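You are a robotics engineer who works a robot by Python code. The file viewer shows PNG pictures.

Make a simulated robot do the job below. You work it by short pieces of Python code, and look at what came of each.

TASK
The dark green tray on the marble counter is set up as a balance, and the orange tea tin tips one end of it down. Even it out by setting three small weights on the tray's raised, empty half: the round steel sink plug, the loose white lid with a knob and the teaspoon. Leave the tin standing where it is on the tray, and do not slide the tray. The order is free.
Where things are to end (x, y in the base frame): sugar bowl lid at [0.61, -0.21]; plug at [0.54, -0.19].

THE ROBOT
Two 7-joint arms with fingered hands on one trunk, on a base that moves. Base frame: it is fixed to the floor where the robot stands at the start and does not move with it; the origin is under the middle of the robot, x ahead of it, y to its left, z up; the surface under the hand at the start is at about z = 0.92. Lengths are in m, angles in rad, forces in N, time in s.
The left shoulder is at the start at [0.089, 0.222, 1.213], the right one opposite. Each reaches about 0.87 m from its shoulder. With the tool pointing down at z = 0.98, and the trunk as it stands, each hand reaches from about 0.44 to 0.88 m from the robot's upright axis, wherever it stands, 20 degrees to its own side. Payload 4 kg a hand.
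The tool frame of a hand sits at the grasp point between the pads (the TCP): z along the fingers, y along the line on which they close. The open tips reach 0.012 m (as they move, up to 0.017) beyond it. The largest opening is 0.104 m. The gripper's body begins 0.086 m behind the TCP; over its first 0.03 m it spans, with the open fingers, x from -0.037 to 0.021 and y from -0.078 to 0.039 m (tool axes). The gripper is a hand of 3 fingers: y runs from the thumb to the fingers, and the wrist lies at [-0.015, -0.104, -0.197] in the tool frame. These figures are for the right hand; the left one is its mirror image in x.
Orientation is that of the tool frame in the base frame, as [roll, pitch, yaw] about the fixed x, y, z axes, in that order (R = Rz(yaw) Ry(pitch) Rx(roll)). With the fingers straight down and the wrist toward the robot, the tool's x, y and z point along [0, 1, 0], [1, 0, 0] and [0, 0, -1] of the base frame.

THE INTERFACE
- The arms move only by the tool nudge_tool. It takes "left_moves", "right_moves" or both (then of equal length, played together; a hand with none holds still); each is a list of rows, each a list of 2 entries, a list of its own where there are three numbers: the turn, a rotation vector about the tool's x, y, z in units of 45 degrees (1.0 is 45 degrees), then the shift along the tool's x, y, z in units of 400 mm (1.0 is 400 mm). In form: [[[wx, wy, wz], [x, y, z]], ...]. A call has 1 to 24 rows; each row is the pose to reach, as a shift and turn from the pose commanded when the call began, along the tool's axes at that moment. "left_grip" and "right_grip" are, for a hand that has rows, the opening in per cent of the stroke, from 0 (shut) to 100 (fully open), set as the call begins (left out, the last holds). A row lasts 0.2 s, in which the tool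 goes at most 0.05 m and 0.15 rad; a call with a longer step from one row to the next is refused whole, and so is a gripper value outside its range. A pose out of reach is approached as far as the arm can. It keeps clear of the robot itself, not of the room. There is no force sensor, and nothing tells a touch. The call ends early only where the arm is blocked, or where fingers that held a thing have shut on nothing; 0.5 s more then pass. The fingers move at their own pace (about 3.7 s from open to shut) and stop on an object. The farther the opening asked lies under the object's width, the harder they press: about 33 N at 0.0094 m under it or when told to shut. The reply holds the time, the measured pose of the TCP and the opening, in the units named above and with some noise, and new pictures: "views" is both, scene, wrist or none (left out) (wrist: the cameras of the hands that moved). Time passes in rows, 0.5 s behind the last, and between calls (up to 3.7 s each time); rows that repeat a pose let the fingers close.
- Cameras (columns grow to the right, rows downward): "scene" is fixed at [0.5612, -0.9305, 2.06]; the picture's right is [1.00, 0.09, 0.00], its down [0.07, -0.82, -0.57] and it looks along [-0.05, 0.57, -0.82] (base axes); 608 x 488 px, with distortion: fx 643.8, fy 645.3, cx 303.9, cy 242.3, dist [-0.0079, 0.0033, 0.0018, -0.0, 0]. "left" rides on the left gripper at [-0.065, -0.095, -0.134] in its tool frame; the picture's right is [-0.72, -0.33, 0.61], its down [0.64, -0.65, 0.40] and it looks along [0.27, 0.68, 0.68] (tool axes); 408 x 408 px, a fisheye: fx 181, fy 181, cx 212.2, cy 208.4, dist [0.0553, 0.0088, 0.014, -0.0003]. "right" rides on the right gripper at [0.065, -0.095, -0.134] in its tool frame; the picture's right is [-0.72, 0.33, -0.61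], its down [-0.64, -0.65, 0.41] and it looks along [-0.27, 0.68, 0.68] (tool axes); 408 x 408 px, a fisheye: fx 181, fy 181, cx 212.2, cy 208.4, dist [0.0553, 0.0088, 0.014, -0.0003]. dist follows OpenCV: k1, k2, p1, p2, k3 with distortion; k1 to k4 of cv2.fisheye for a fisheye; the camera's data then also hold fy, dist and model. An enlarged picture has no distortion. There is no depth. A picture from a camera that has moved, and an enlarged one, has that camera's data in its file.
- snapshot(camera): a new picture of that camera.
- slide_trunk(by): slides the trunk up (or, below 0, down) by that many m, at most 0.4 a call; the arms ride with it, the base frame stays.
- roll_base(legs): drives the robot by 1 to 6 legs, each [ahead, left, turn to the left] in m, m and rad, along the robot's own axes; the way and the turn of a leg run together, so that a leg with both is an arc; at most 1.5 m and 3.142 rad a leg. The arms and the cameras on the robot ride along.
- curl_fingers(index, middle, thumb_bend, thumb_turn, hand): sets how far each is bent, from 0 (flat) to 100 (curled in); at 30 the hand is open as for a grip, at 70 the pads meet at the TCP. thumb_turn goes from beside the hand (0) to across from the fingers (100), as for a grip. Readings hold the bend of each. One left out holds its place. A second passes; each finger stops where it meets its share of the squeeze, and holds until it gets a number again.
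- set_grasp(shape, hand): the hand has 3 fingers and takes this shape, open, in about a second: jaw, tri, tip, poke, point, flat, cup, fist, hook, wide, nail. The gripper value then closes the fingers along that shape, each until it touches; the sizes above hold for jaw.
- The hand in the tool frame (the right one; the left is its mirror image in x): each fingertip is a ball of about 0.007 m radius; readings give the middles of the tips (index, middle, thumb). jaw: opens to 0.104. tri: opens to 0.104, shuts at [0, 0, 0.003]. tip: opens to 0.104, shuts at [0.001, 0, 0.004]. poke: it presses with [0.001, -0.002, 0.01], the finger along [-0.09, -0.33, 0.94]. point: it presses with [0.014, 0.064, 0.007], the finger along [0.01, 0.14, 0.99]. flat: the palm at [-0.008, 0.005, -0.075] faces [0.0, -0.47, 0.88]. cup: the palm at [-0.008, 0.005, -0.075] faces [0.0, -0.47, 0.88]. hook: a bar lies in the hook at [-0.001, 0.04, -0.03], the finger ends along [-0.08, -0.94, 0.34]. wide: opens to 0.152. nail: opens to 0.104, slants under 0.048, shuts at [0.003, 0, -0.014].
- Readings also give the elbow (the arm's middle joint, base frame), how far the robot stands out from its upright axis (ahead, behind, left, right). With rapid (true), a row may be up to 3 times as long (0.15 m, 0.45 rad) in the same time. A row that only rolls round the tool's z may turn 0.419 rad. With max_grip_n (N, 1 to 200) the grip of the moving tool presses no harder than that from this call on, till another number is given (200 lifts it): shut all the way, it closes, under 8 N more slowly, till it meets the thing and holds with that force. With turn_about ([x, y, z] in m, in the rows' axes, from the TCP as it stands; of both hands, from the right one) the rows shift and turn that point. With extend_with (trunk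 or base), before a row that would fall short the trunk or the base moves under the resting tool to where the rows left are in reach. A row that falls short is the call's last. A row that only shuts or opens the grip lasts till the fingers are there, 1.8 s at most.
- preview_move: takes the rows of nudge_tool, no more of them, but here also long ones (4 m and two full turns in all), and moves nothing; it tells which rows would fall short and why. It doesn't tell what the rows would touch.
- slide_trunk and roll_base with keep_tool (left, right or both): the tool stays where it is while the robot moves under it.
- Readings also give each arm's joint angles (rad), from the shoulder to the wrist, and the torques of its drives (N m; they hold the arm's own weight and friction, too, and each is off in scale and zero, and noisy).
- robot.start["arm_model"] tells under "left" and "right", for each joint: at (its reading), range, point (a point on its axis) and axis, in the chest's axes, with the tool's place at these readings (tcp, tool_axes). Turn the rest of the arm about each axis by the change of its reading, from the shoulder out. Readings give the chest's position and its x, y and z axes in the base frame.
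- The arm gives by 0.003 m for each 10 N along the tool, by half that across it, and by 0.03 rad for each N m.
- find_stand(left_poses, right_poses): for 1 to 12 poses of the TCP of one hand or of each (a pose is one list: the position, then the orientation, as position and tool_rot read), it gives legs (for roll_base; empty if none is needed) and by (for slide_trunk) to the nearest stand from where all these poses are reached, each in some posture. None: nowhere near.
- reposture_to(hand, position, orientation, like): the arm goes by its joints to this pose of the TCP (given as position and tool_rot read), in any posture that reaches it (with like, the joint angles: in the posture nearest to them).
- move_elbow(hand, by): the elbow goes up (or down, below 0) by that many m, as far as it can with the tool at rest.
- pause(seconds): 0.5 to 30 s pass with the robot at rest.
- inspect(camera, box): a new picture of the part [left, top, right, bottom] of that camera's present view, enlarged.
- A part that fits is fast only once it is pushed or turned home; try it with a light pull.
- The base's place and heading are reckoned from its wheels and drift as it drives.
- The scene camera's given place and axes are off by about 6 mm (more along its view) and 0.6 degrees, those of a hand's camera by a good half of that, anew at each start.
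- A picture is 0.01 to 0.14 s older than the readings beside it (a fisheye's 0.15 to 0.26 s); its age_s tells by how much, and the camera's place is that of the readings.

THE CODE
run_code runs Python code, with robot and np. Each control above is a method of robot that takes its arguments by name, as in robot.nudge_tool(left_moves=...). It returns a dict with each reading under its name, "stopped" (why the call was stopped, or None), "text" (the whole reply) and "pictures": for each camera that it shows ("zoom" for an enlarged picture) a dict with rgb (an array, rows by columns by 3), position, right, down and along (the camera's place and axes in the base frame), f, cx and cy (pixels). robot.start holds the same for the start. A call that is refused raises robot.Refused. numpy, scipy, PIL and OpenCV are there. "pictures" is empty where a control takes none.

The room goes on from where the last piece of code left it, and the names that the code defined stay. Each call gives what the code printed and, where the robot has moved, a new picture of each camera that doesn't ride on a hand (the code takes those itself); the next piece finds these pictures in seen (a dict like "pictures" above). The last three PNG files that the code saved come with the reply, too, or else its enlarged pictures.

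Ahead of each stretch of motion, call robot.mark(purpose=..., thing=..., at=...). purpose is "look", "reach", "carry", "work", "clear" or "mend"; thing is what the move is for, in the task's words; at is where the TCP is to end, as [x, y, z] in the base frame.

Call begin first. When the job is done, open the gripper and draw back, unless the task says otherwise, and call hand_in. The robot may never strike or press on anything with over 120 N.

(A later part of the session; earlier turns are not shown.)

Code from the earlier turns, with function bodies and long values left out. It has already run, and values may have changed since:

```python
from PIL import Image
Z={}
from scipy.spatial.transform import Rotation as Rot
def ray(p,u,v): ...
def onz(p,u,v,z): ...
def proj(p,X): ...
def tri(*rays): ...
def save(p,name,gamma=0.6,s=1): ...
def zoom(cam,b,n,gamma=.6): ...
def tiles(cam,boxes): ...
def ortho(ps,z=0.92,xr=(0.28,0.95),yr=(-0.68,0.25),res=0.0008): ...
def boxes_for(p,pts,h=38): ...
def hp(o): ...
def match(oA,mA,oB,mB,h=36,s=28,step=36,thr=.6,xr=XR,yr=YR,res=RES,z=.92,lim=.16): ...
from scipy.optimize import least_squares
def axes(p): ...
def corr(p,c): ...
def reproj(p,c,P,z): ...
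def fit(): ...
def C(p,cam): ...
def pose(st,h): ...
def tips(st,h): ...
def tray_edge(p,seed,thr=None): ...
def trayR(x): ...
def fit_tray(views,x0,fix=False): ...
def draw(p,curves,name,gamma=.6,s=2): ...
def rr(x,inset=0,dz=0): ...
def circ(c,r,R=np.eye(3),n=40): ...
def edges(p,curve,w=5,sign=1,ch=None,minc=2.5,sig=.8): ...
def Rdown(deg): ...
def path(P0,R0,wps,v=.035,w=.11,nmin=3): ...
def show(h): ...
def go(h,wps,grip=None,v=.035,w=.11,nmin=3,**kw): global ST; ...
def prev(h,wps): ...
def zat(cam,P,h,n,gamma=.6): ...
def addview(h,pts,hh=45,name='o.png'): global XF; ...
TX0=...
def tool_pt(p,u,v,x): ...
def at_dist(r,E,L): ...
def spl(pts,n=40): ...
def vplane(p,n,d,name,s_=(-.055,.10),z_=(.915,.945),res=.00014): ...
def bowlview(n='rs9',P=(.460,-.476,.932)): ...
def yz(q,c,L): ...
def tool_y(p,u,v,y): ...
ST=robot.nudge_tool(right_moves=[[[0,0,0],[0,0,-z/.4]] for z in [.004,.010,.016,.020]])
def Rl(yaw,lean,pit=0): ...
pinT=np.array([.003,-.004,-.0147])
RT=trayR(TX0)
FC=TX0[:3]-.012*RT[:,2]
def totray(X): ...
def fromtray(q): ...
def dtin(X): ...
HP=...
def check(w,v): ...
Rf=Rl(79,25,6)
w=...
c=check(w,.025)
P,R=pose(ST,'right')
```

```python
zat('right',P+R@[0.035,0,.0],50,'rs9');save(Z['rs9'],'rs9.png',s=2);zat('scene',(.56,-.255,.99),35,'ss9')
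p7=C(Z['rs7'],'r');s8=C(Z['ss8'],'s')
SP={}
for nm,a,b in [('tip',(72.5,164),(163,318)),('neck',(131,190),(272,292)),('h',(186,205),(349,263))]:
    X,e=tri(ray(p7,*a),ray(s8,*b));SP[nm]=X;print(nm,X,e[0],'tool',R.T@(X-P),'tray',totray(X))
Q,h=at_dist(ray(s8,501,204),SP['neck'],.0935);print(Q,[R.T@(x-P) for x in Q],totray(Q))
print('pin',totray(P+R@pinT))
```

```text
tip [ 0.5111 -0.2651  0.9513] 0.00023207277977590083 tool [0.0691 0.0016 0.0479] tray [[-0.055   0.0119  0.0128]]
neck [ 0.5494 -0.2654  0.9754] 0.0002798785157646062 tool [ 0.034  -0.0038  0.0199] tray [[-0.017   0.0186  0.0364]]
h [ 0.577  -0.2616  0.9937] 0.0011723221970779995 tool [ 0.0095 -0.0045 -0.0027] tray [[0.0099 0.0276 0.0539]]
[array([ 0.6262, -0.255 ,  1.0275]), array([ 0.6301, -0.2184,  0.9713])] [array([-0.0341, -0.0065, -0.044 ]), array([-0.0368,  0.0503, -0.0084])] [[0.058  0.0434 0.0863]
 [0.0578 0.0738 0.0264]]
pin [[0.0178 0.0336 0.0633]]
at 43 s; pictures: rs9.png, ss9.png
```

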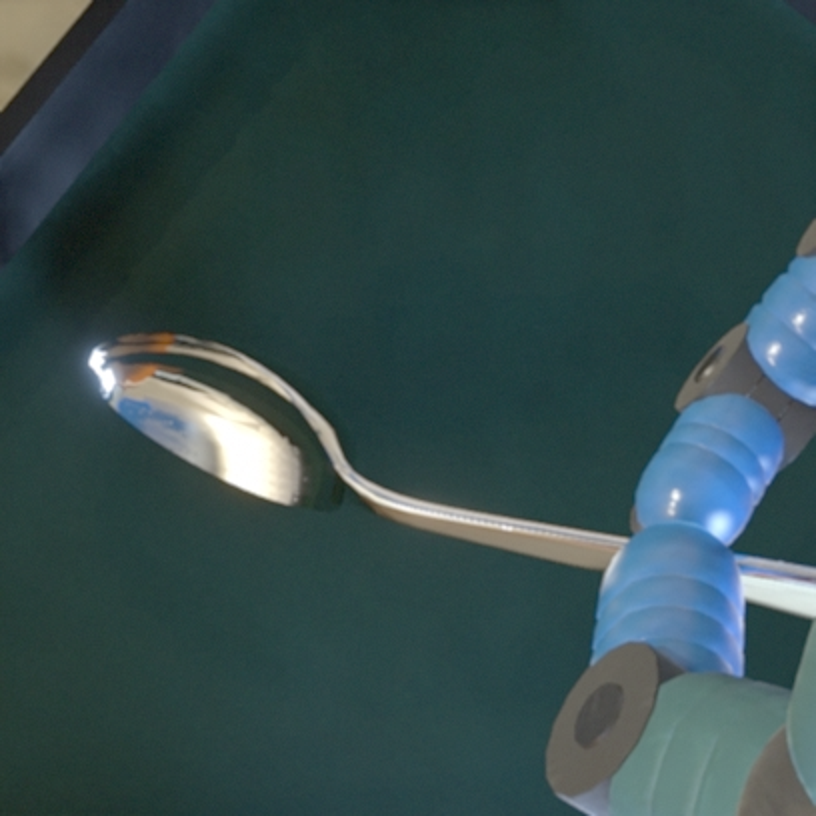

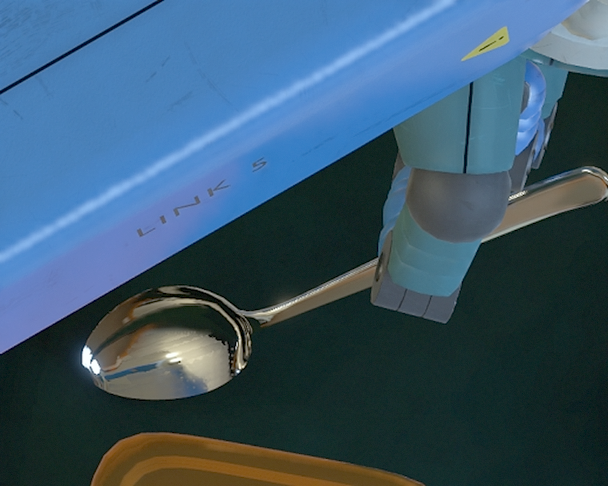

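```python
hp_=np.array([.003,-.004,-.010])
Rf=RT@Rdown(88)@Rot.from_euler('x',31,degrees=True).as_matrix()@Rot.from_euler('y',15,degrees=True).as_matrix()
Pf=fromtray([.0185,.0235,.021])-Rf@hp_
print(Pf,totray(P+R@hp_));w=[(Pf,Rf)];print(check(w,.007))
pv=robot.preview_move(right_moves=path(P,R,w,.007))['text'];print(pv)
if 'every row' in pv:
    robot.mark(purpose='carry',thing='teaspoon',at=Pf.round(4).tolist())
    go('right',w,v=.007);P,R=pose(ST,'right');print(totray(P+R@hp_))
    zat('right',P+R@[0.01,0,-.02],100,'rs7');save(Z['rs7'],'rs7.png',s=2);zat('scene',(.565,-.255,.96),55,'ss8')
```

```text
[ 0.5855 -0.2638  0.9494] [[0.0172 0.0312 0.0592]]
[[ 0.5864 -0.2604  0.9873  0.0429  6.      0.0306]
 [ 0.5863 -0.2607  0.9841  0.0422  6.      0.0281]
 [ 0.5862 -0.2612  0.9786  0.0411  6.      0.0241]
 [ 0.586  -0.2617  0.9721  0.0398  6.      0.0192]
 [ 0.5859 -0.2623  0.9656  0.0385  6.      0.0143]
 [ 0.5857 -0.2629  0.9591  0.0372  6.      0.0081]
 [ 0.5856 -0.2634  0.9537  0.0361  6.      0.0028]
 [ 0.5855 -0.2637  0.9505  0.0354  6.     -0.0004]
 [ 0.5855 -0.2638  0.9494  0.0352  6.     -0.0015]]
every row is in reach
right fingertips at the last pose, as now bent (base frame): [[0.584, -0.255, 0.961], [0.611, -0.248, 0.998], [0.585, -0.266, 0.967]]
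44.9 stopped None [0.5843, -0.263, 0.9501] [-2.686, -0.243, 2.873] w 0.0 tips [[0.0046, 0.0031, -0.0132], [-0.0092, -0.0033, -0.0578], [0.0034, -0.01, -0.0149]] q [1.005, 0.805, -0.686, 1.196, 1.464, -1.792, -0.792] tq [17.44, 6.29, 4.96, 1.48, 0.41, -0.13, -0.18] chest [0.0042, -0.001, 1.2025]
[[0.0172 0.0243 0.0216]]
at 45 s; pictures: scene, rs7.png, ss8.png
```

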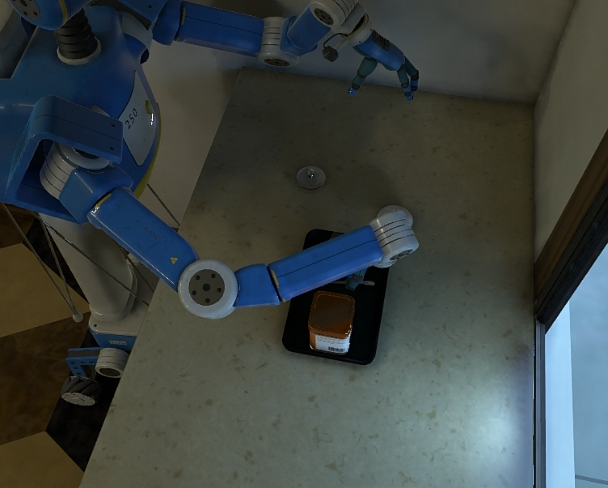

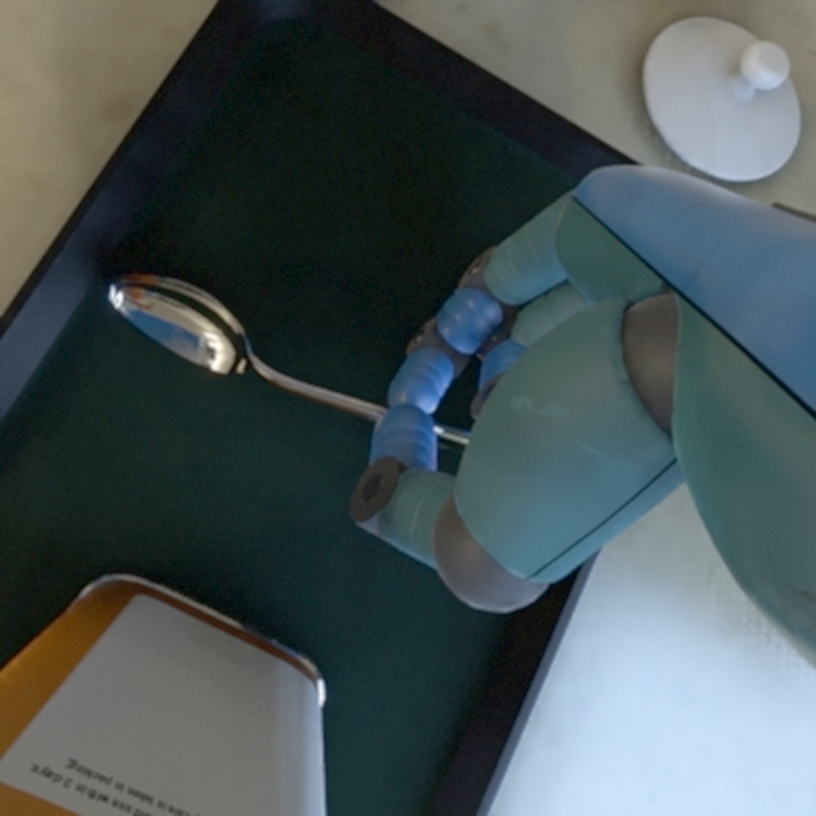

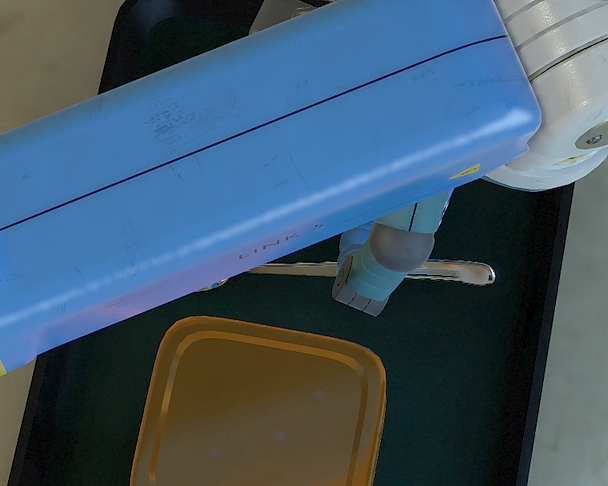

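```python
robot.mark(purpose='clear',thing='teaspoon',at=[0.584,-0.263,0.953])
go('right',[(P+[0,0,.003],R)],grip=14,nmin=2);P,R=pose(ST,'right')
zat('right',P+R@[0.01,0,-.02],100,'rs7');save(Z['rs7'],'rs7.png',s=2);zat('scene',(.565,-.255,.96),55,'ss8')
```

```text
46.5 stopped None [0.5856, -0.263, 0.9527] [-2.688, -0.243, 2.874] w 0.0147 tips [[0.0027, 0.0148, -0.0127], [-0.0093, -0.0034, -0.0473], [0.0027, -0.0152, -0.0149]] q [1.009, 0.805, -0.684, 1.194, 1.466, -1.796, -0.794] tq [17.46, 7.06, 5.11, 1.21, 0.33, -0.11, -0.24] chest [0.0042, -0.001, 1.2025]
at 47 s; pictures: scene, rs7.png, ss8.png
```

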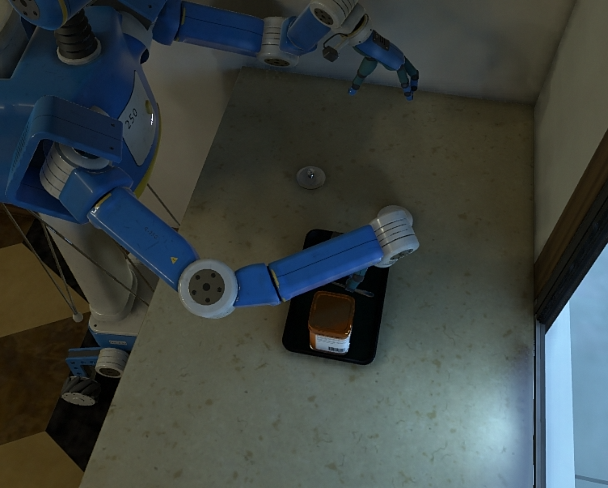

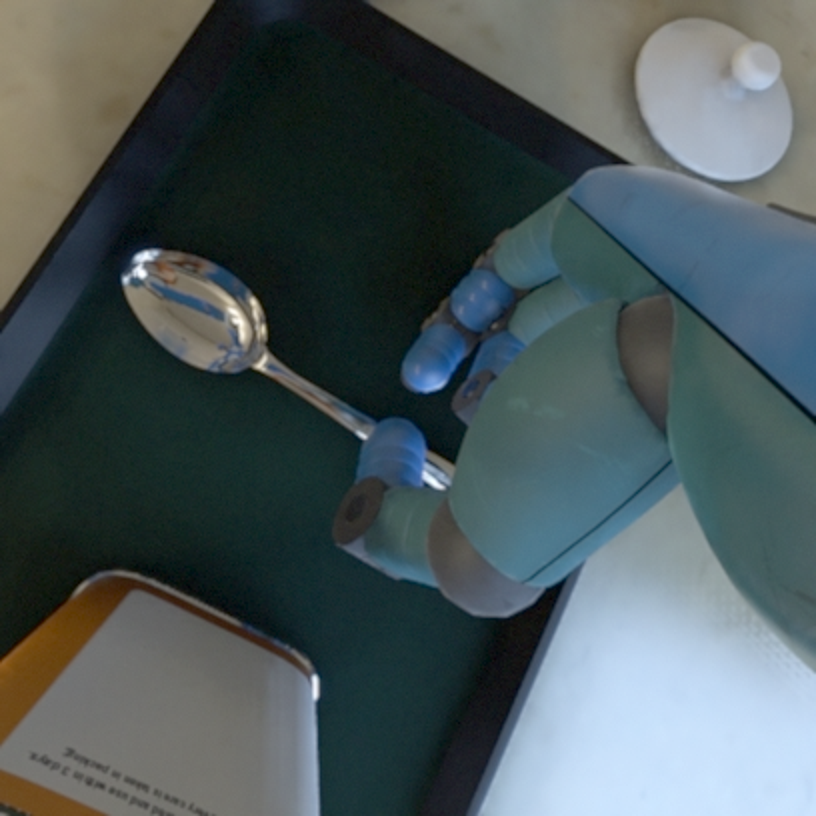

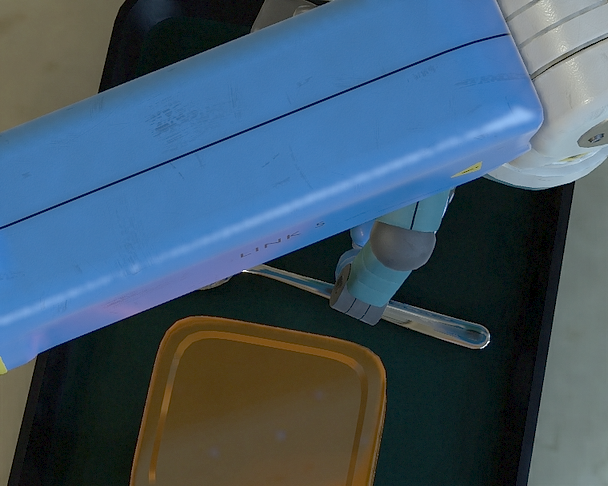

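```python
def ontray(p,u,v,h):
    o,d=ray(p,u,v);o=totray(o)[0];d=d@RT;return o+d*(h-o[2])/d[2]
p7=C(Z['rs7'],'r');s8=C(Z['ss8'],'s')
print('tip',ontray(p7,62,133,.011),'bowl',ontray(p7,97,155,.011),'neck',ontray(p7,130,181,.011),ontray(s8,252,268,.011),'mid',ontray(s8,392,312,.003),'end',ontray(s8,489,339,.002))
print(totray([[.61,-.21,.945],[.54,-.19,.947]]))
```

```text
tip [-0.0686  0.0261  0.011 ] bowl [-0.046   0.0245  0.011 ] neck [-0.0228  0.0203  0.011 ] [-0.0202  0.0207  0.011 ] mid [0.0326 0.0167 0.003 ] end [0.069  0.0133 0.002 ]
[[ 0.0369  0.0769 -0.0005]
 [-0.0349  0.0889  0.    ]]
at 47 s; pictures: none, as the robot has not moved
```

```python
w=[((.570,-.250,1.025),Rl(74,22,10)),((.465,-.30,1.095),Rl(52,10,4)),((.40,-.46,1.09),Rdown(28))]
c=check(w,.035);print(c[:,3].min(),c[:,3:5].T)
pv=robot.preview_move(right_moves=path(P,R,w,.035))['text'];print(pv)
if 'every row' in pv and c[:,3].min()>.02:
    robot.mark(purpose='clear',thing='teaspoon',at=[.40,-.46,1.09])
    go('right',w,grip=100,max_grip_n=200)
    zoom('scene',[260,215,420,375],'tray2');zat('right',(.56,-.26,.95),75,'rt2',.5);zoom('scene',[280,150,430,250],'pl2')
```

```text
0.038920838559663516 [[0.0389 0.0449 0.0516 0.0537 0.0533 0.0559 0.0683 0.0694 0.0744 0.0775
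  0.0843 0.0916 0.0962 0.101  0.1033]
 [6.     6.     6.     6.     6.     6.     1.     0.     0.     5.
  5.     5.     5.     5.     5.    ]]
every row is in reach
right fingertips at the last pose, as now bent (base frame): [[0.411, -0.451, 1.103], [0.4, -0.471, 1.137], [0.385, -0.466, 1.105]]
50.0 stopped None [0.3991, -0.4614, 1.0888] [3.14, -0.01, 2.059] w 0.0945 tips [[0.0, 0.054, 0.0035], [-0.0093, -0.0034, -0.0473], [-0.0006, -0.0586, 0.0008]] q [-0.286, 1.244, 0.773, 2.0, 1.676, -1.511, -0.279] tq [3.35, 11.02, 5.33, -0.41, 0.22, 0.74, -0.15] chest [0.0022, -0.0026, 1.2022]
at 51 s; pictures: scene, tray2.png, rt2.png, pl2.png
```

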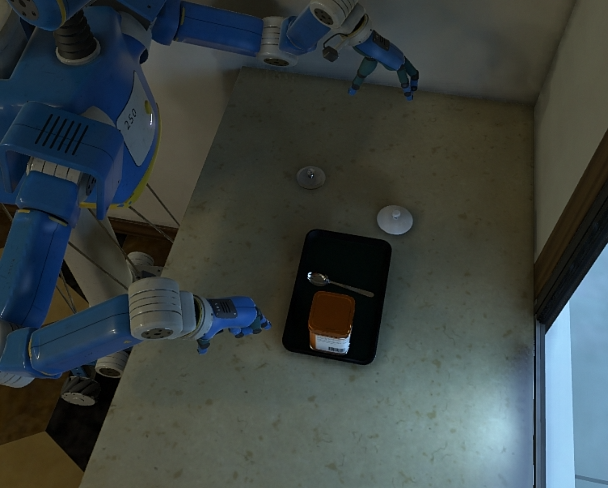

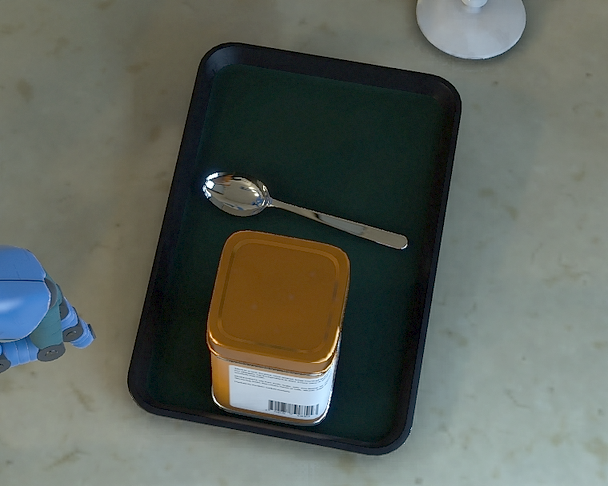

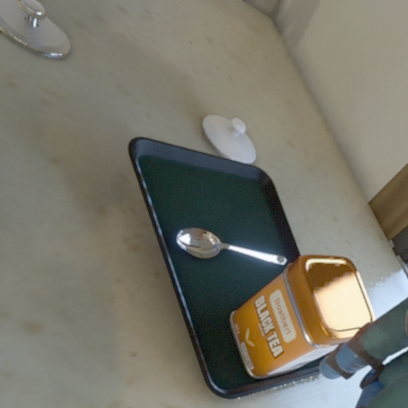

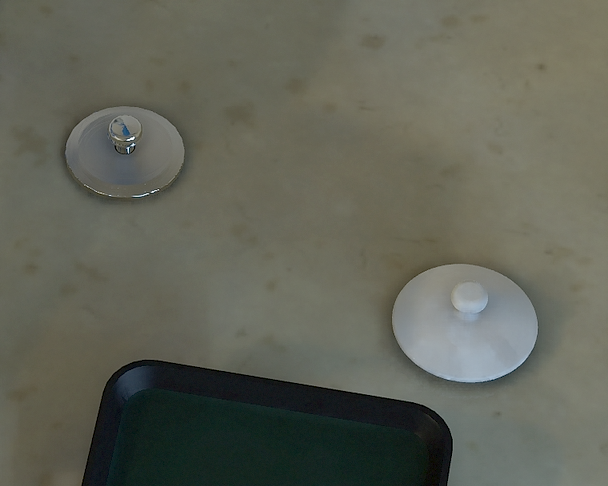

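```python
PK,e=tri(ray(C(Z['sp1'],'s'),302,160),ray(C(Z['lp'],'l'),126.5,87));print('plug top',PK,e)
LK,e=tri(ray(C(Z['sl1'],'s'),327.5,163),ray(C(Z['ll'],'l'),174.5,172),ray(C(Z['rt'],'r'),177,60.5));print('lid knob',LK,e)
zat('right',PK-[0,0,.01],17,'rp');zat('right',LK-[0,0,.012],16,'rl')
def lathe(c,prof,R=np.eye(3)): return [circ(np.array(c)+h*R[:,2],r,R) for r,h in prof]
PP=[(.0335,.005),(.0095,.021),(.005,.009)];LP=[(.0395,.008),(.010,.031),(.0055,.019)]
pc=np.r_[PK[:2],.9207];lc=np.r_[LK[:2],.9207]
draw(C(Z['rp'],'r'),lathe(pc,PP),'a.png');draw(C(Z['rl'],'r'),lathe(lc,LP),'b.png');draw(C(Z['sp1'],'s'),lathe(pc,PP),'c.png',s=1);draw(C(Z['sl1'],'s'),lathe(lc,LP),'d.png',s=1)
def cat(ns,out): Image.fromarray(np.hstack([np.array(Image.open(n)) for n in ns])).save(out)
draw(C(Z['rs7'],'r'),lathe(lc,LP),'e.png');cat(['a.png','b.png'],'ab.png');cat(['c.png','d.png'],'cd.png')
```

```text
plug top [0.4832 0.0302 0.9459] [np.float64(6.204939581416908e-05), np.float64(6.204939581414448e-05)]
lid knob [ 0.6756 -0.0778  0.9514] [np.float64(0.0004687968372873855), np.float64(0.0005454742515051576), np.float64(0.00041809800628372635)]
at 53 s; pictures: e.png, ab.png, cd.png
```

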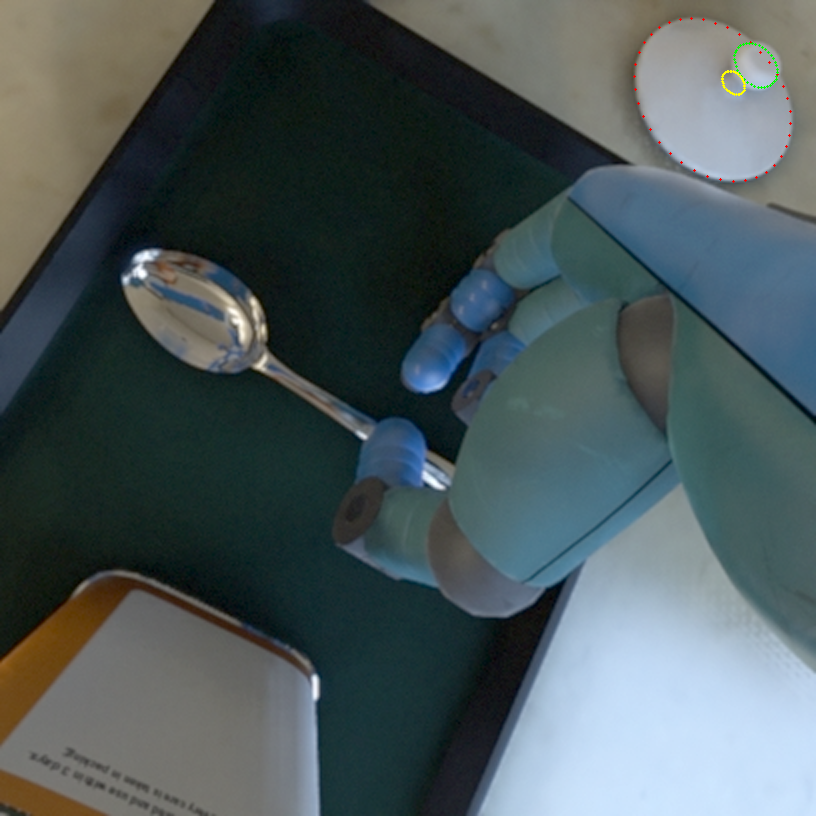

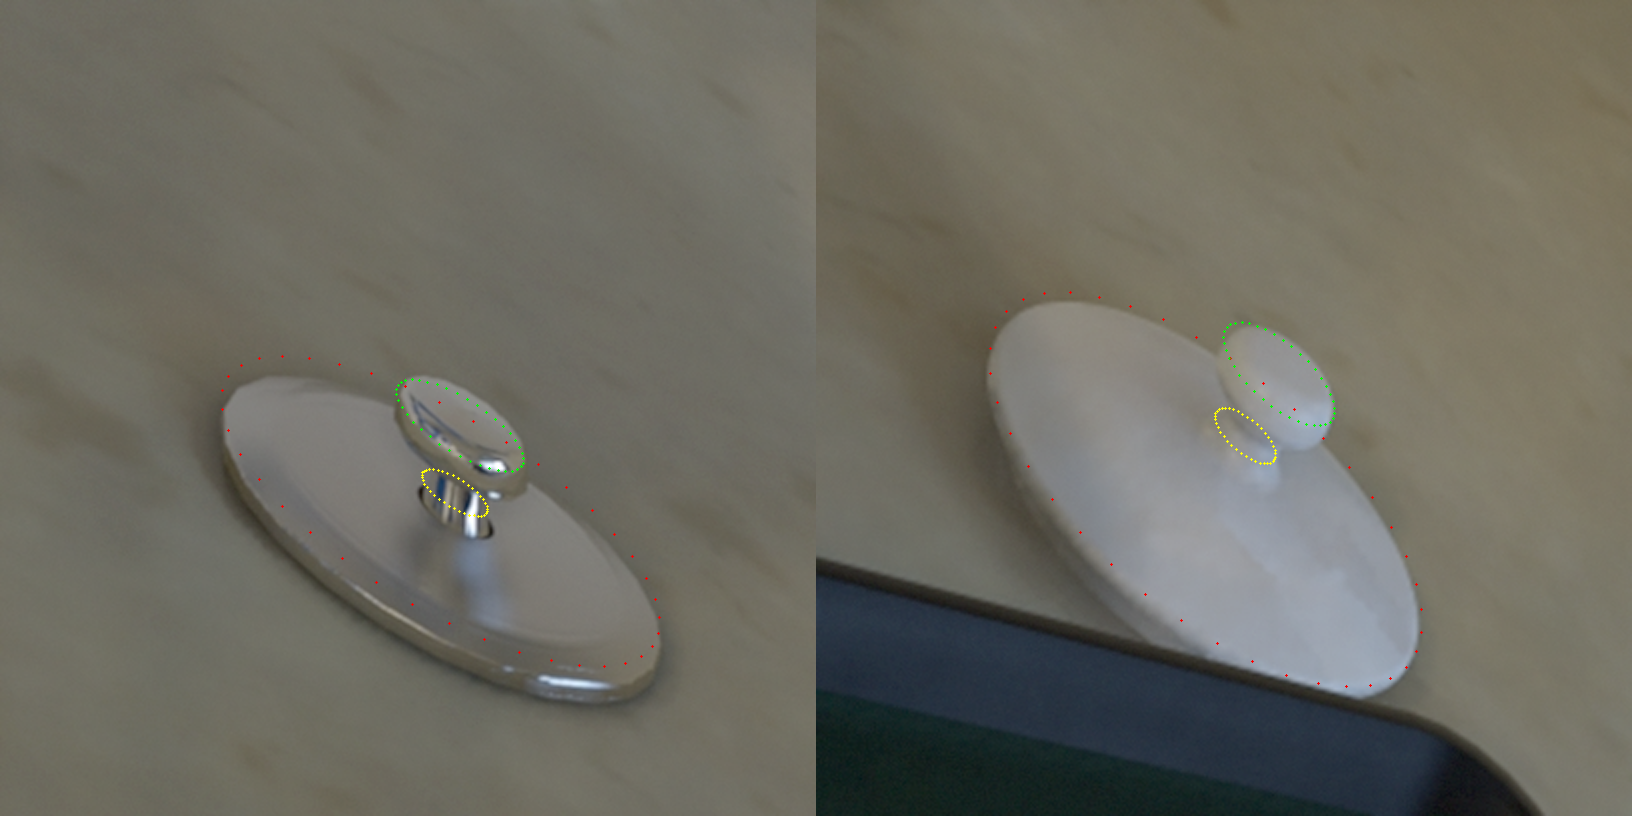

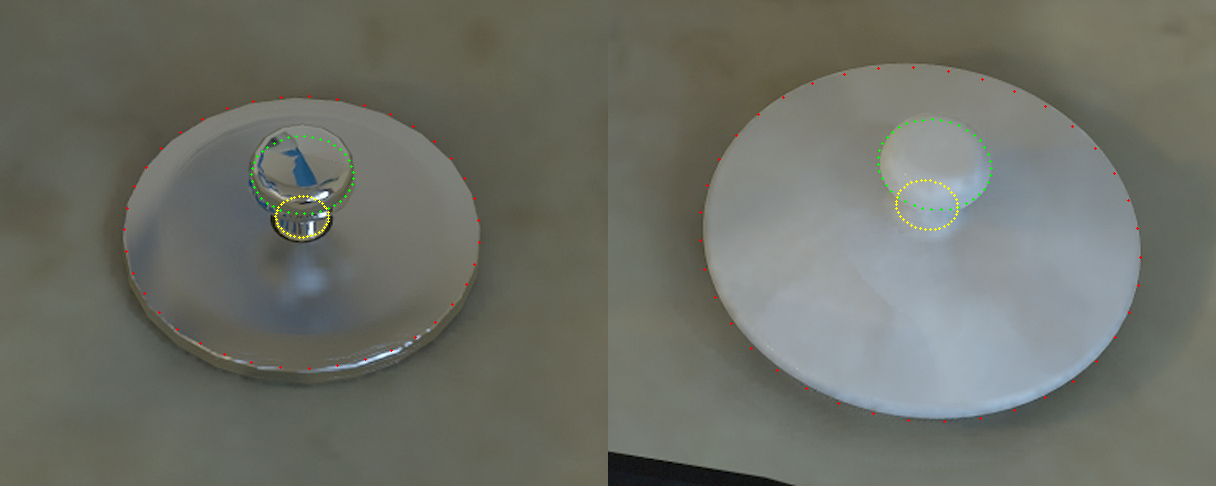

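```python
kn=np.array([.0015,.0008,0])
RL=Rdown(-38)
GL=np.r_[LK[:2],.9207+.0265+.0035]-RL@kn
robot.mark(purpose='reach',thing='sugar bowl lid',at=GL.round(4).tolist())
go('left',[(GL+[0,0,.032],RL)],grip=38,max_grip_n=200)
zat('scene',GL+[0,0,.02],36,'ss8');zat('left',GL+[0,0,.01],55,'ls');zat('right',GL+[0,0,.02],22,'rl2')
```

```text
56.3 stopped None [0.6746, -0.0773, 0.9861] [3.135, -0.001, 0.909] w 0.0402 tips [[-0.0067, 0.0262, 0.0044], [0.0108, 0.0271, 0.004], [0.0, -0.0273, 0.003]] q [1.098, 0.22, -0.602, 1.237, 0.724, -1.311, 0.188] tq [16.37, 4.52, 5.11, 5.59, 0.23, 0.73, 0.17] chest [0.0022, -0.003, 1.2022]
at 57 s; pictures: scene, ss8.png, ls.png, rl2.png
```

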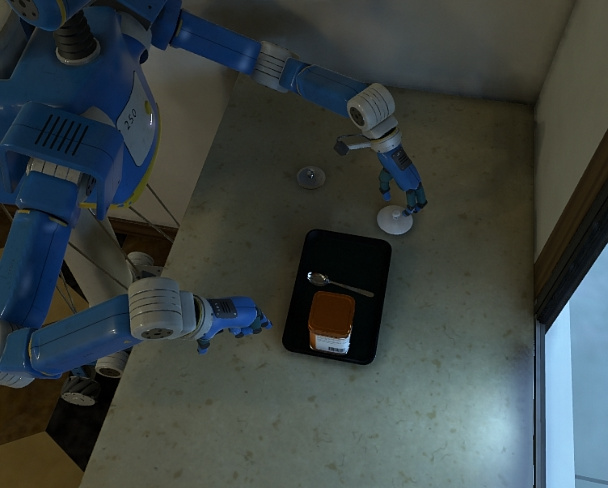

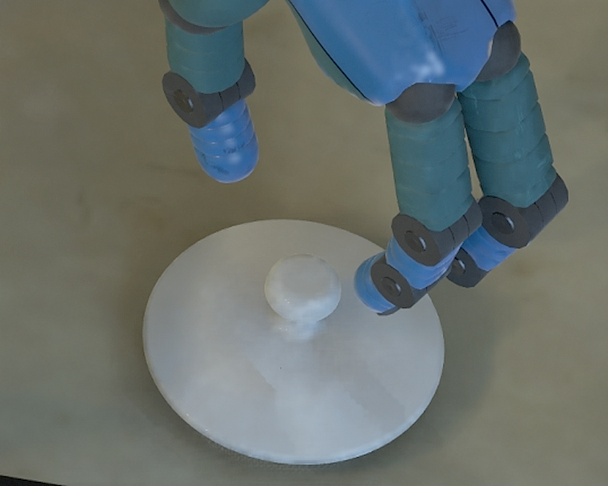

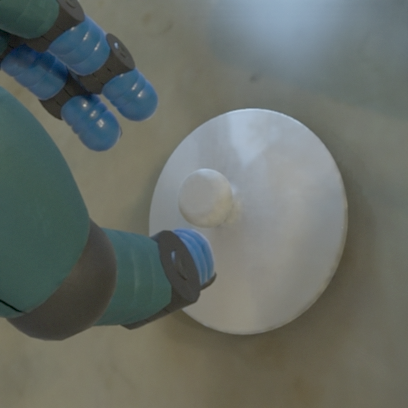

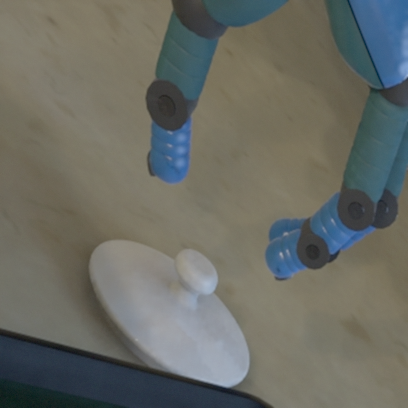

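```python
s8=C(Z['ss8'],'s');ls=C(Z['ls'],'l');r2=C(Z['rl2'],'r')
T_=tips(ST,'left');print(T_)
print(proj(s8,T_),proj(ls,T_),proj(r2,T_))
print('knob s+l',tri(ray(s8,302.5,288),ray(ls,206,198)),'s+r',tri(ray(s8,302.5,288),ray(r2,196,272)))
print('index s+l',tri(ray(s8,381,284),ray(ls,137,100)),'s+r',tri(ray(s8,381,284),ray(r2,283,258)))
print('thumb s+r',tri(ray(s8,229,154),ray(r2,170,162)))
```

```text
[[ 0.6912 -0.0987  0.9819]
 [ 0.7026 -0.0854  0.9823]
 [ 0.6531 -0.0605  0.9829]]
[[378.2307 287.0699]
 [424.3078 247.1569]
 [228.1484 154.5922]] [[141.5312  95.424 ]
 [101.3859 125.6484]
 [187.5908 255.4768]] [[282.0379 253.76  ]
 [287.1368 233.3424]
 [170.8988 155.5235]]
knob s+l (array([ 0.6758, -0.0768,  0.951 ]), [np.float64(0.00015532514322233175), np.float64(0.00015532514322234297)]) s+r (array([ 0.6761, -0.0769,  0.9494]), [np.float64(0.0009392393588567525), np.float64(0.0009392393588568263)])
index s+l (array([ 0.6922, -0.0971,  0.9816]), [np.float64(0.0003622894162312713), np.float64(0.0003622894162311128)]) s+r (array([ 0.6923, -0.0982,  0.981 ]), [np.float64(0.0010447255536896506), np.float64(0.0010447255536896569)])
thumb s+r (array([ 0.6538, -0.0597,  0.9808]), [np.float64(0.0009512984097801472), np.float64(0.0009512984097802892)])
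at 57 s; pictures: none, as the robot has not moved
```

```python
GL=np.array([.6749,-.0779,.9508])-RL@kn
go('left',[(GL,RL)],v=.014);print(GL,tips(ST,'left'))
zat('scene',GL+[0,0,.01],36,'ss8');zat('left',GL,55,'ls');zat('right',GL+[0,0,.0],20,'rl2')
```

```text
60.6 stopped None [0.6736, -0.0786, 0.9508] [-3.139, 0.004, 0.909] w 0.0402 tips [[-0.0067, 0.0262, 0.0044], [0.0108, 0.0271, 0.004], [0.0, -0.0273, 0.003]] q [1.049, 0.204, -0.625, 1.216, 0.702, -1.258, 0.178] tq [14.66, 4.12, 5.07, 6.16, 0.12, 0.91, 0.23] chest [0.0023, -0.0031, 1.2022]
[ 0.6733 -0.0786  0.9508] [[ 0.6901 -0.1     0.9464]
 [ 0.7016 -0.0867  0.9467]
 [ 0.6521 -0.0618  0.9479]]
at 61 s; pictures: scene, ss8.png, ls.png, rl2.png
```

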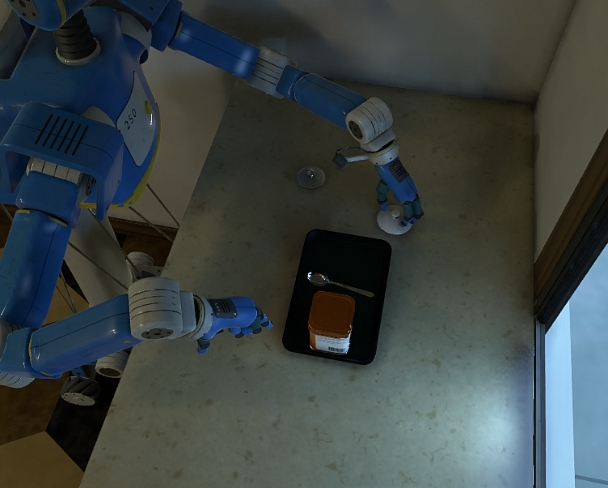

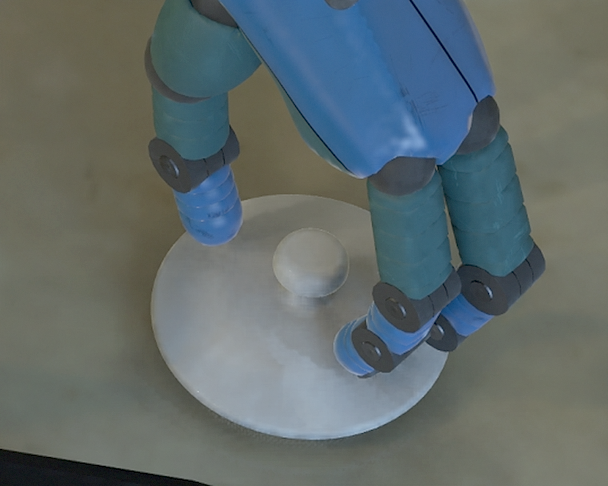

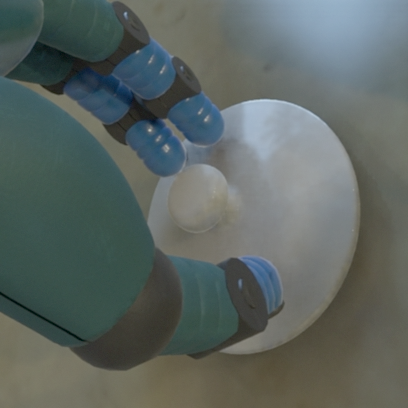

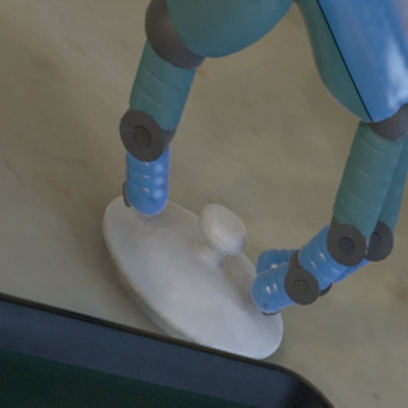

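```python
ST=robot.nudge_tool(left_moves=[[[0,0,0],[0,0,0]]],left_grip=4,max_grip_n=7);show('left');print(ST['left_bend'],tips(ST,'left'))
zat('scene',GL+[0,0,.01],36,'ss8');zat('left',GL,55,'ls');zat('right',GL+[0,0,.0],20,'rl2')
```

```text
64.7 stopped None [0.6738, -0.0788, 0.9507] [-3.14, 0.004, 0.909] w 0.0129 tips [[-0.0059, 0.0108, 0.0041], [0.0114, 0.0126, 0.0042], [-0.0003, -0.0166, 0.0032]] q [1.049, 0.204, -0.627, 1.215, 0.702, -1.257, 0.178] tq [15.0, 4.04, 4.74, 6.52, 0.05, 0.79, 0.21] chest [0.002, -0.0031, 1.2022]
[67.0, 66.0, 63.0, 100.0] [[ 0.6787 -0.0901  0.9466]
 [ 0.6907 -0.0776  0.9464]
 [ 0.6605 -0.0688  0.9475]]
at 66 s; pictures: scene, ss8.png, ls.png, rl2.png
```

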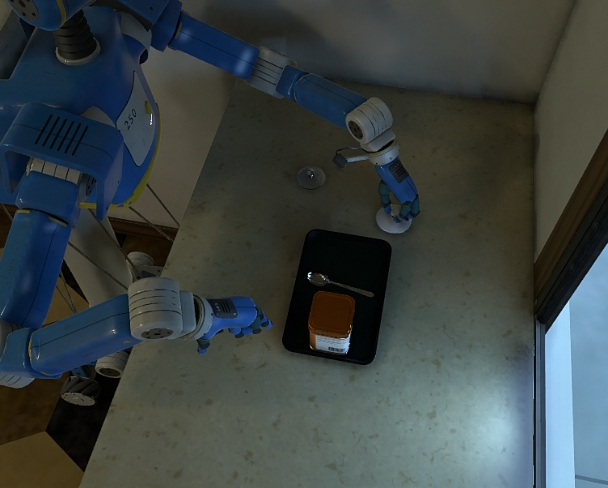

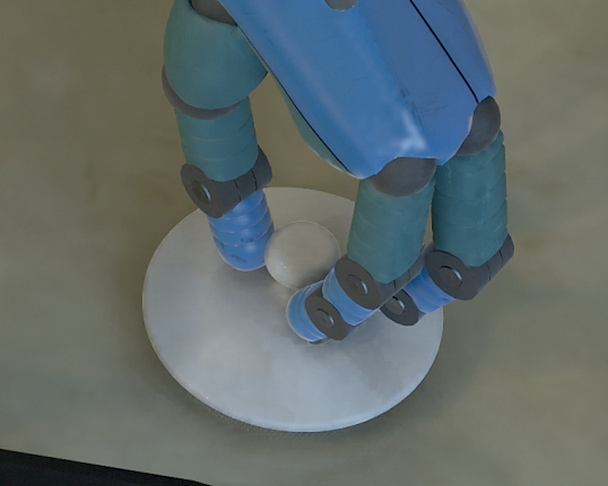

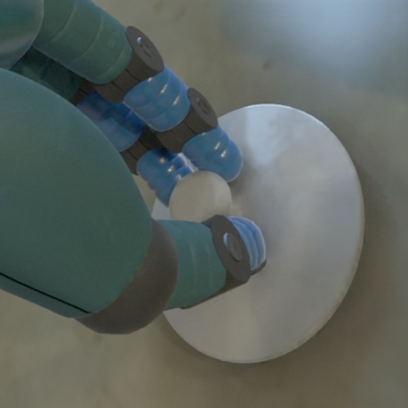

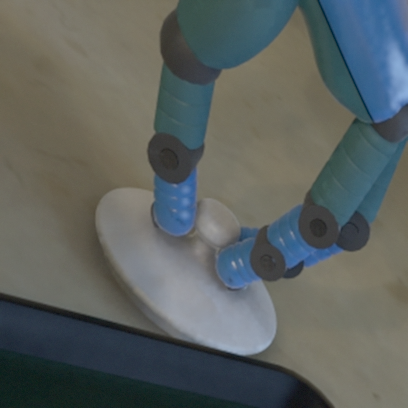

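```python
Pg,Rg=pose(ST,'left')
lb=np.array([.0012,-.0018,Pg[2]-.9207])   # lid's base centre in the tool frame
def tiltR(a): return Rot.from_rotvec(a*RT[:,0]).as_matrix()
Rp=tiltR(TX0[4])@Rdown(-46)
Pp=fromtray([.039,.076,0])-Rp@lb;print(Pp)
w=[(Pg+[0,0,.035],Rg),((.660,-.125,1.018),tiltR(.04)@Rdown(-41)),((.620,-.200,1.014),tiltR(.10)@Rdown(-45)),(Pp+.016*RT[:,2],Rp)]
for r in path(Pg,Rg,w,.02):
    Pq=Pg+Rg@np.array(r[1])*.4;Rq=Rg@Rot.from_rotvec(np.array(r[0])*np.pi/4).as_matrix();X=totray(circ(Pq+Rq@lb,.04,Rq));print(totray(Pq+Rq@lb)[0],X[:,2].min().round(4))
robot.mark(purpose='carry',thing='sugar bowl lid',at=Pp.round(4).tolist())
go('left',w,v=.02)
P,R=pose(ST,'left')
zat('scene',P-[0,0,.01],45,'ss8');zat('left',P-[0,0,.01],60,'ls');zat('right',P-[0,0,.015],28,'rl2')
```

```text
[ 0.612  -0.2166  0.975 ]
[ 0.0842  0.2134 -0.0362] -0.0407
[ 0.0842  0.2146 -0.0256] -0.0301
[ 0.0842  0.2163 -0.0102] -0.0147
[0.0836 0.2142 0.0047] 0.0004
[0.0811 0.2001 0.02  ] 0.0162
[0.0775 0.1814 0.0305] 0.0275
[0.0729 0.1646 0.0333] 0.0308
[0.066  0.1466 0.0349] 0.033
[0.0579 0.1281 0.0362] 0.0349
[0.0502 0.1107 0.0369] 0.0361
[0.0444 0.0957 0.0367] 0.0363
[0.0411 0.0845 0.0275] 0.0273
[0.0395 0.078  0.0188] 0.0187
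[0.039 0.076 0.016] 0.0159
68.7 stopped None [0.6108, -0.2171, 0.9881] [-3.067, -0.086, 0.763] w 0.011 tips [[-0.0062, 0.0098, 0.0041], [0.0125, 0.0124, 0.0042], [0.0001, -0.0162, 0.0027]] q [1.34, -0.014, -0.843, 1.018, 0.787, -1.281, 0.29] tq [15.4, 4.3, 5.8, 5.0, 0.06, 0.78, 0.23] chest [0.0027, -0.0032, 1.2021]
at 69 s; pictures: scene, ss8.png, ls.png, rl2.png
```

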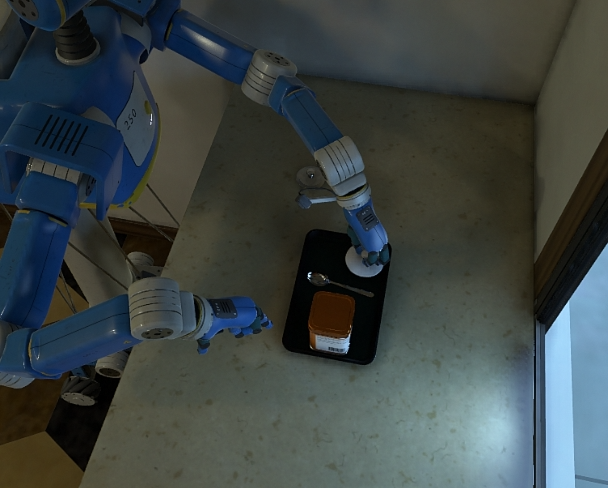

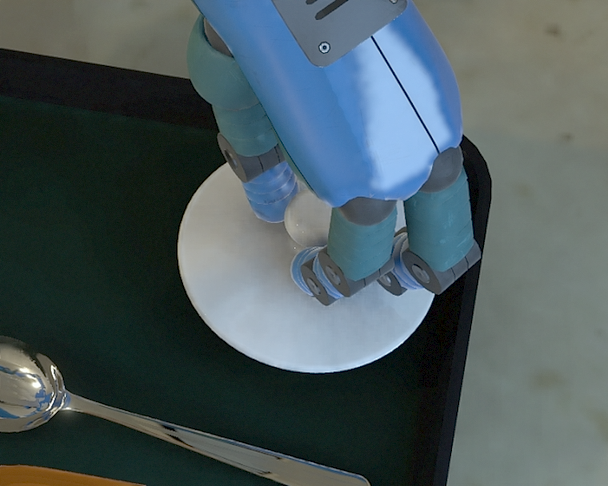

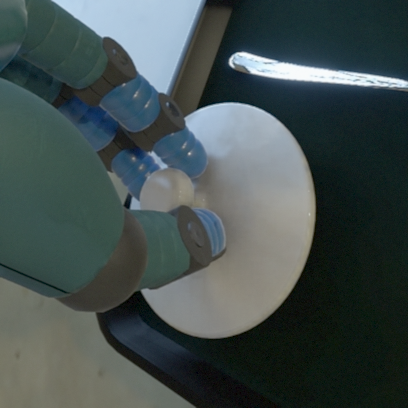

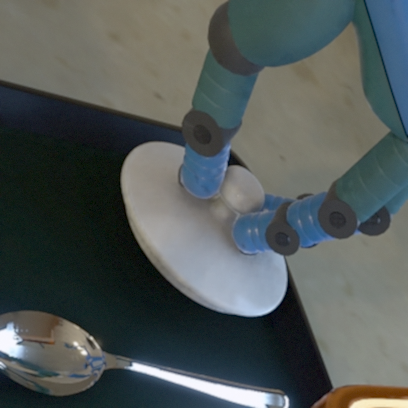

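```python
def fit_circ(views,c,n,r,sign=-1,ws=(14,7,4),minc=6):
    x=np.r_[c,n[0]/n[2],n[1]/n[2]]
    def RR(x):
        n=np.r_[x[3:5],1];n/=np.linalg.norm(n);a=np.cross([0,1,0],n);a/=np.linalg.norm(a);return np.c_[a,np.cross(n,a),n]
    for w_ in ws:
        Rs=[ray(p,*q) for p in views for q in edges(p,circ(x[:3],r,RR(x),81)[:-1],w_,sign,minc=minc)]
        O=np.array([a for a,_ in Rs]);D=np.array([b for _,b in Rs])
        def res(x):
            n=RR(x)[:,2];Q=O+D*(((x[:3]-O)@n)/(D@n))[:,None];return (np.linalg.norm(Q-x[:3],axis=1)-r)/.0005
        s=least_squares(res,x,loss='cauchy',x_scale=[.001]*3+[.03]*2);x=s.x
    print('n',len(O),'med',np.median(np.abs(s.fun)));return x[:3],RR(x)
V=[C(Z['ss8'],'s'),C(Z['ls'],'l'),C(Z['rl2'],'r')]
c,Rc=fit_circ(V[:2],P+R@lb+.009*RT[:,2],RT[:,2],.0395);print(c,totray(c),Rc[:,2]@RT)
c3,Rc3=fit_circ(V,c,Rc[:,2],.0395);print(c3,totray(c3),Rc3[:,2]@RT)
print('expected base',totray(P+R@lb))
for v,n in zip(V,'abc'): draw(v,[circ(c,.0395,Rc),rr(TX0)],n+'.png',s=1)
```

```text
n 106 med 0.46351507507481904
[ 0.6126 -0.2113  0.9672] [[0.0396 0.0784 0.0217]] [0.0221 0.0155 0.9996]
n 133 med 0.47691622784475085
[ 0.6126 -0.2114  0.9672] [[0.0396 0.0783 0.0217]] [0.0194 0.0109 0.9998]
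expected base [[0.0378 0.0769 0.0131]]
at 69 s; pictures: a.png, b.png, c.png
```

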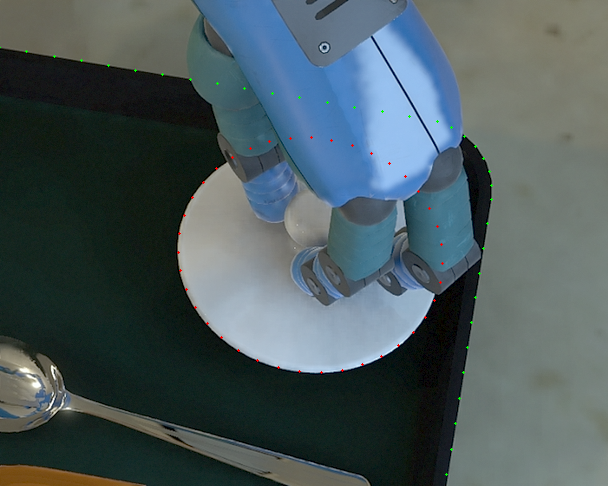

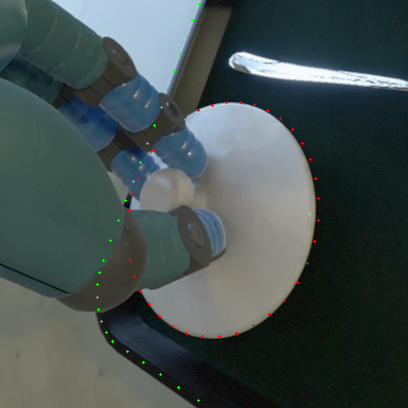

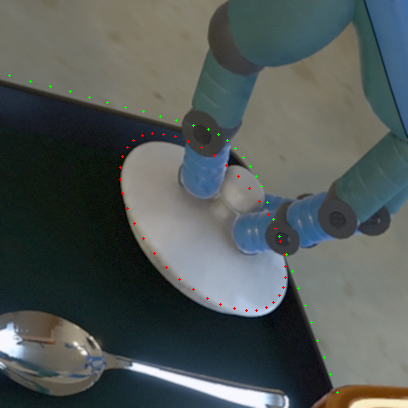

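```python
def tray_state(x0=None,name='tray2',w=(14,7,4)):
    zoom('scene',[260,215,420,375],name);p=C(Z[name],'s');x=np.array(TX0 if x0 is None else x0)
    for w_ in w: x=fit_tray([(p,edges(p,rr(x),w_))],x,fix=True)
    return x
go('left',[(P+RT@[-.0008,-.002,-.0148],R)],v=.006)
P,R=pose(ST,'left');print(totray(P+R@lb))
TX1=tray_state();zat('left',P-[0,0,.01],60,'ls');zat('right',P-[0,0,.01],28,'rl2',.45)
```

```text
72.9 stopped None [0.6076, -0.2179, 0.974] [-3.068, -0.087, 0.76] w 0.0127 tips [[-0.0062, 0.0098, 0.0041], [0.0117, 0.0116, 0.0039], [-0.0006, -0.0155, 0.0021]] q [1.312, -0.017, -0.857, 1.025, 0.77, -1.262, 0.295] tq [14.23, 4.12, 5.39, 5.38, 0.17, 0.57, 0.33] chest [0.0026, -0.0031, 1.202]
[[ 0.0348  0.0742 -0.0008]]
[ 0.5641 -0.2835  0.9496 -0.1096  0.0879  0.0005  0.0903  0.1358  0.0244] 3.669314348350231 115
[ 0.5641 -0.2834  0.9496 -0.1094  0.0887 -0.0008  0.0903  0.1358  0.0244] 1.4652236448607918 111
[ 0.5641 -0.2834  0.9495 -0.1094  0.0888 -0.0003  0.0903  0.1358  0.0244] 0.24624918794578637 109
at 75 s; pictures: scene, tray2.png, ls.png, rl2.png
```

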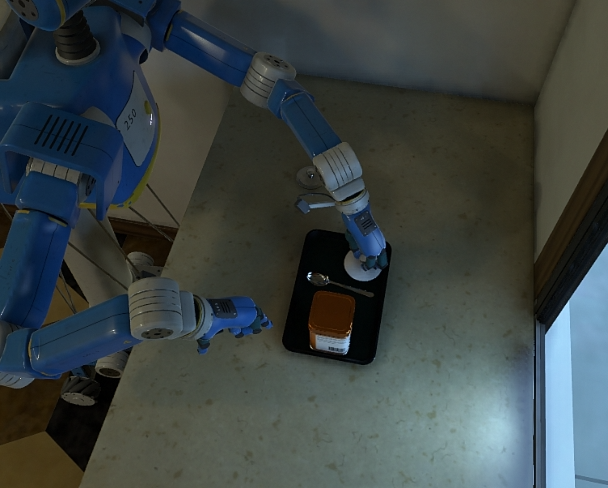

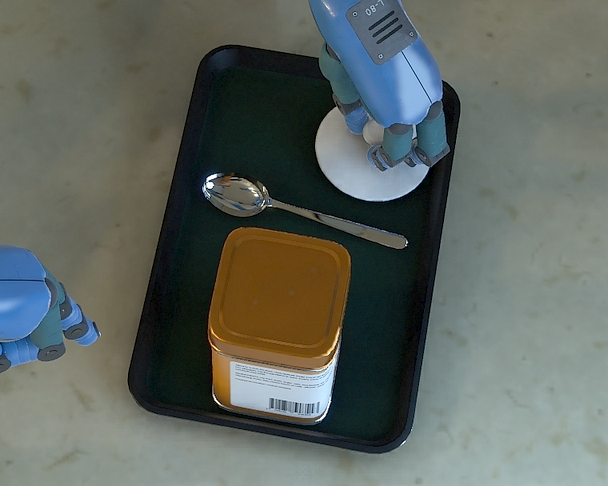

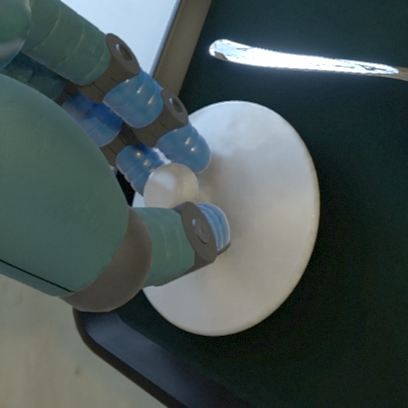

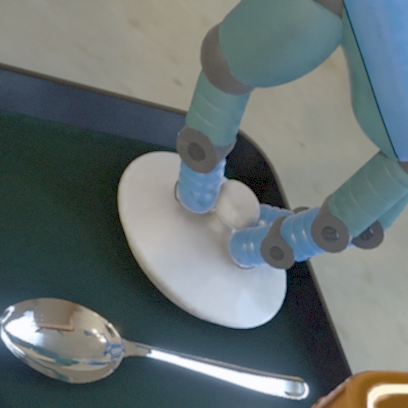

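```python
RP=Rdown(-42)
GP=np.array([.4825,.0301,.942])-RP@kn
w=[(P+[0,-.003,.04],R),((.55,-.10,1.025),tiltR(.04)@Rdown(-44)),(GP+[0,-.004,.05],RP),(GP+[0,0,.03],RP)]
pv=robot.preview_move(left_moves=path(P,R,w,.03))['text'];print(pv)
robot.mark(purpose='clear',thing='sugar bowl lid',at=P.round(4).tolist())
ST=robot.nudge_tool(left_moves=[[[0,0,0],[0,0,0]]],left_grip=38);show('left')
if 'every row' in pv and ST['left_gripper_width']>.032:
    robot.mark(purpose='reach',thing='sink plug',at=GP.round(4).tolist())
    go('left',w,v=.03)
TX1=tray_state()
zat('scene',GP+[0,0,.02],36,'ss8');zat('left',GP+[0,0,.01],55,'ls')
```

```text
every row is in reach
left fingertips at the last pose, as now bent (base frame): [[0.486, 0.017, 0.969], [0.499, 0.029, 0.969], [0.471, 0.039, 0.97]]
78.5 stopped None [0.6077, -0.2176, 0.974] [-3.066, -0.087, 0.76] w 0.0395 tips [[-0.0065, 0.0275, 0.0042], [0.0116, 0.0275, 0.0044], [0.0005, -0.0268, 0.0029]] q [1.312, -0.017, -0.855, 1.023, 0.771, -1.264, 0.295] tq [15.01, 3.89, 5.34, 5.39, 0.05, 0.66, 0.23] chest [0.0026, -0.0031, 1.202]
81.5 stopped stopped in row 13 (left hand): the arm was blocked; the commanded pose is now the measured one [0.5009, -0.0157, 1.0155] [-3.14, -0.01, 0.823] w 0.0394 tips [[-0.0065, 0.0275, 0.0042], [0.0116, 0.0275, 0.0044], [0.0005, -0.0268, 0.0029]] q [0.897, 0.559, -0.674, 2.068, 0.862, -1.559, 0.515] tq [12.72, 5.68, 6.58, 3.27, 0.11, 0.64, 0.27] chest [0.0023, -0.0034, 1.2017]
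[ 0.5643 -0.2838  0.9501 -0.1135  0.1082  0.0002  0.0903  0.1358  0.0244] 0.18693709182192322 118
[ 0.5643 -0.2838  0.9501 -0.1136  0.108   0.0004  0.0903  0.1358  0.0244] 0.19456105879884805 118
[ 0.5643 -0.2838  0.9502 -0.1135  0.1078  0.0001  0.0903  0.1358  0.0244] 0.19562127482345526 118
at 84 s; pictures: scene, tray2.png, ss8.png, ls.png
```

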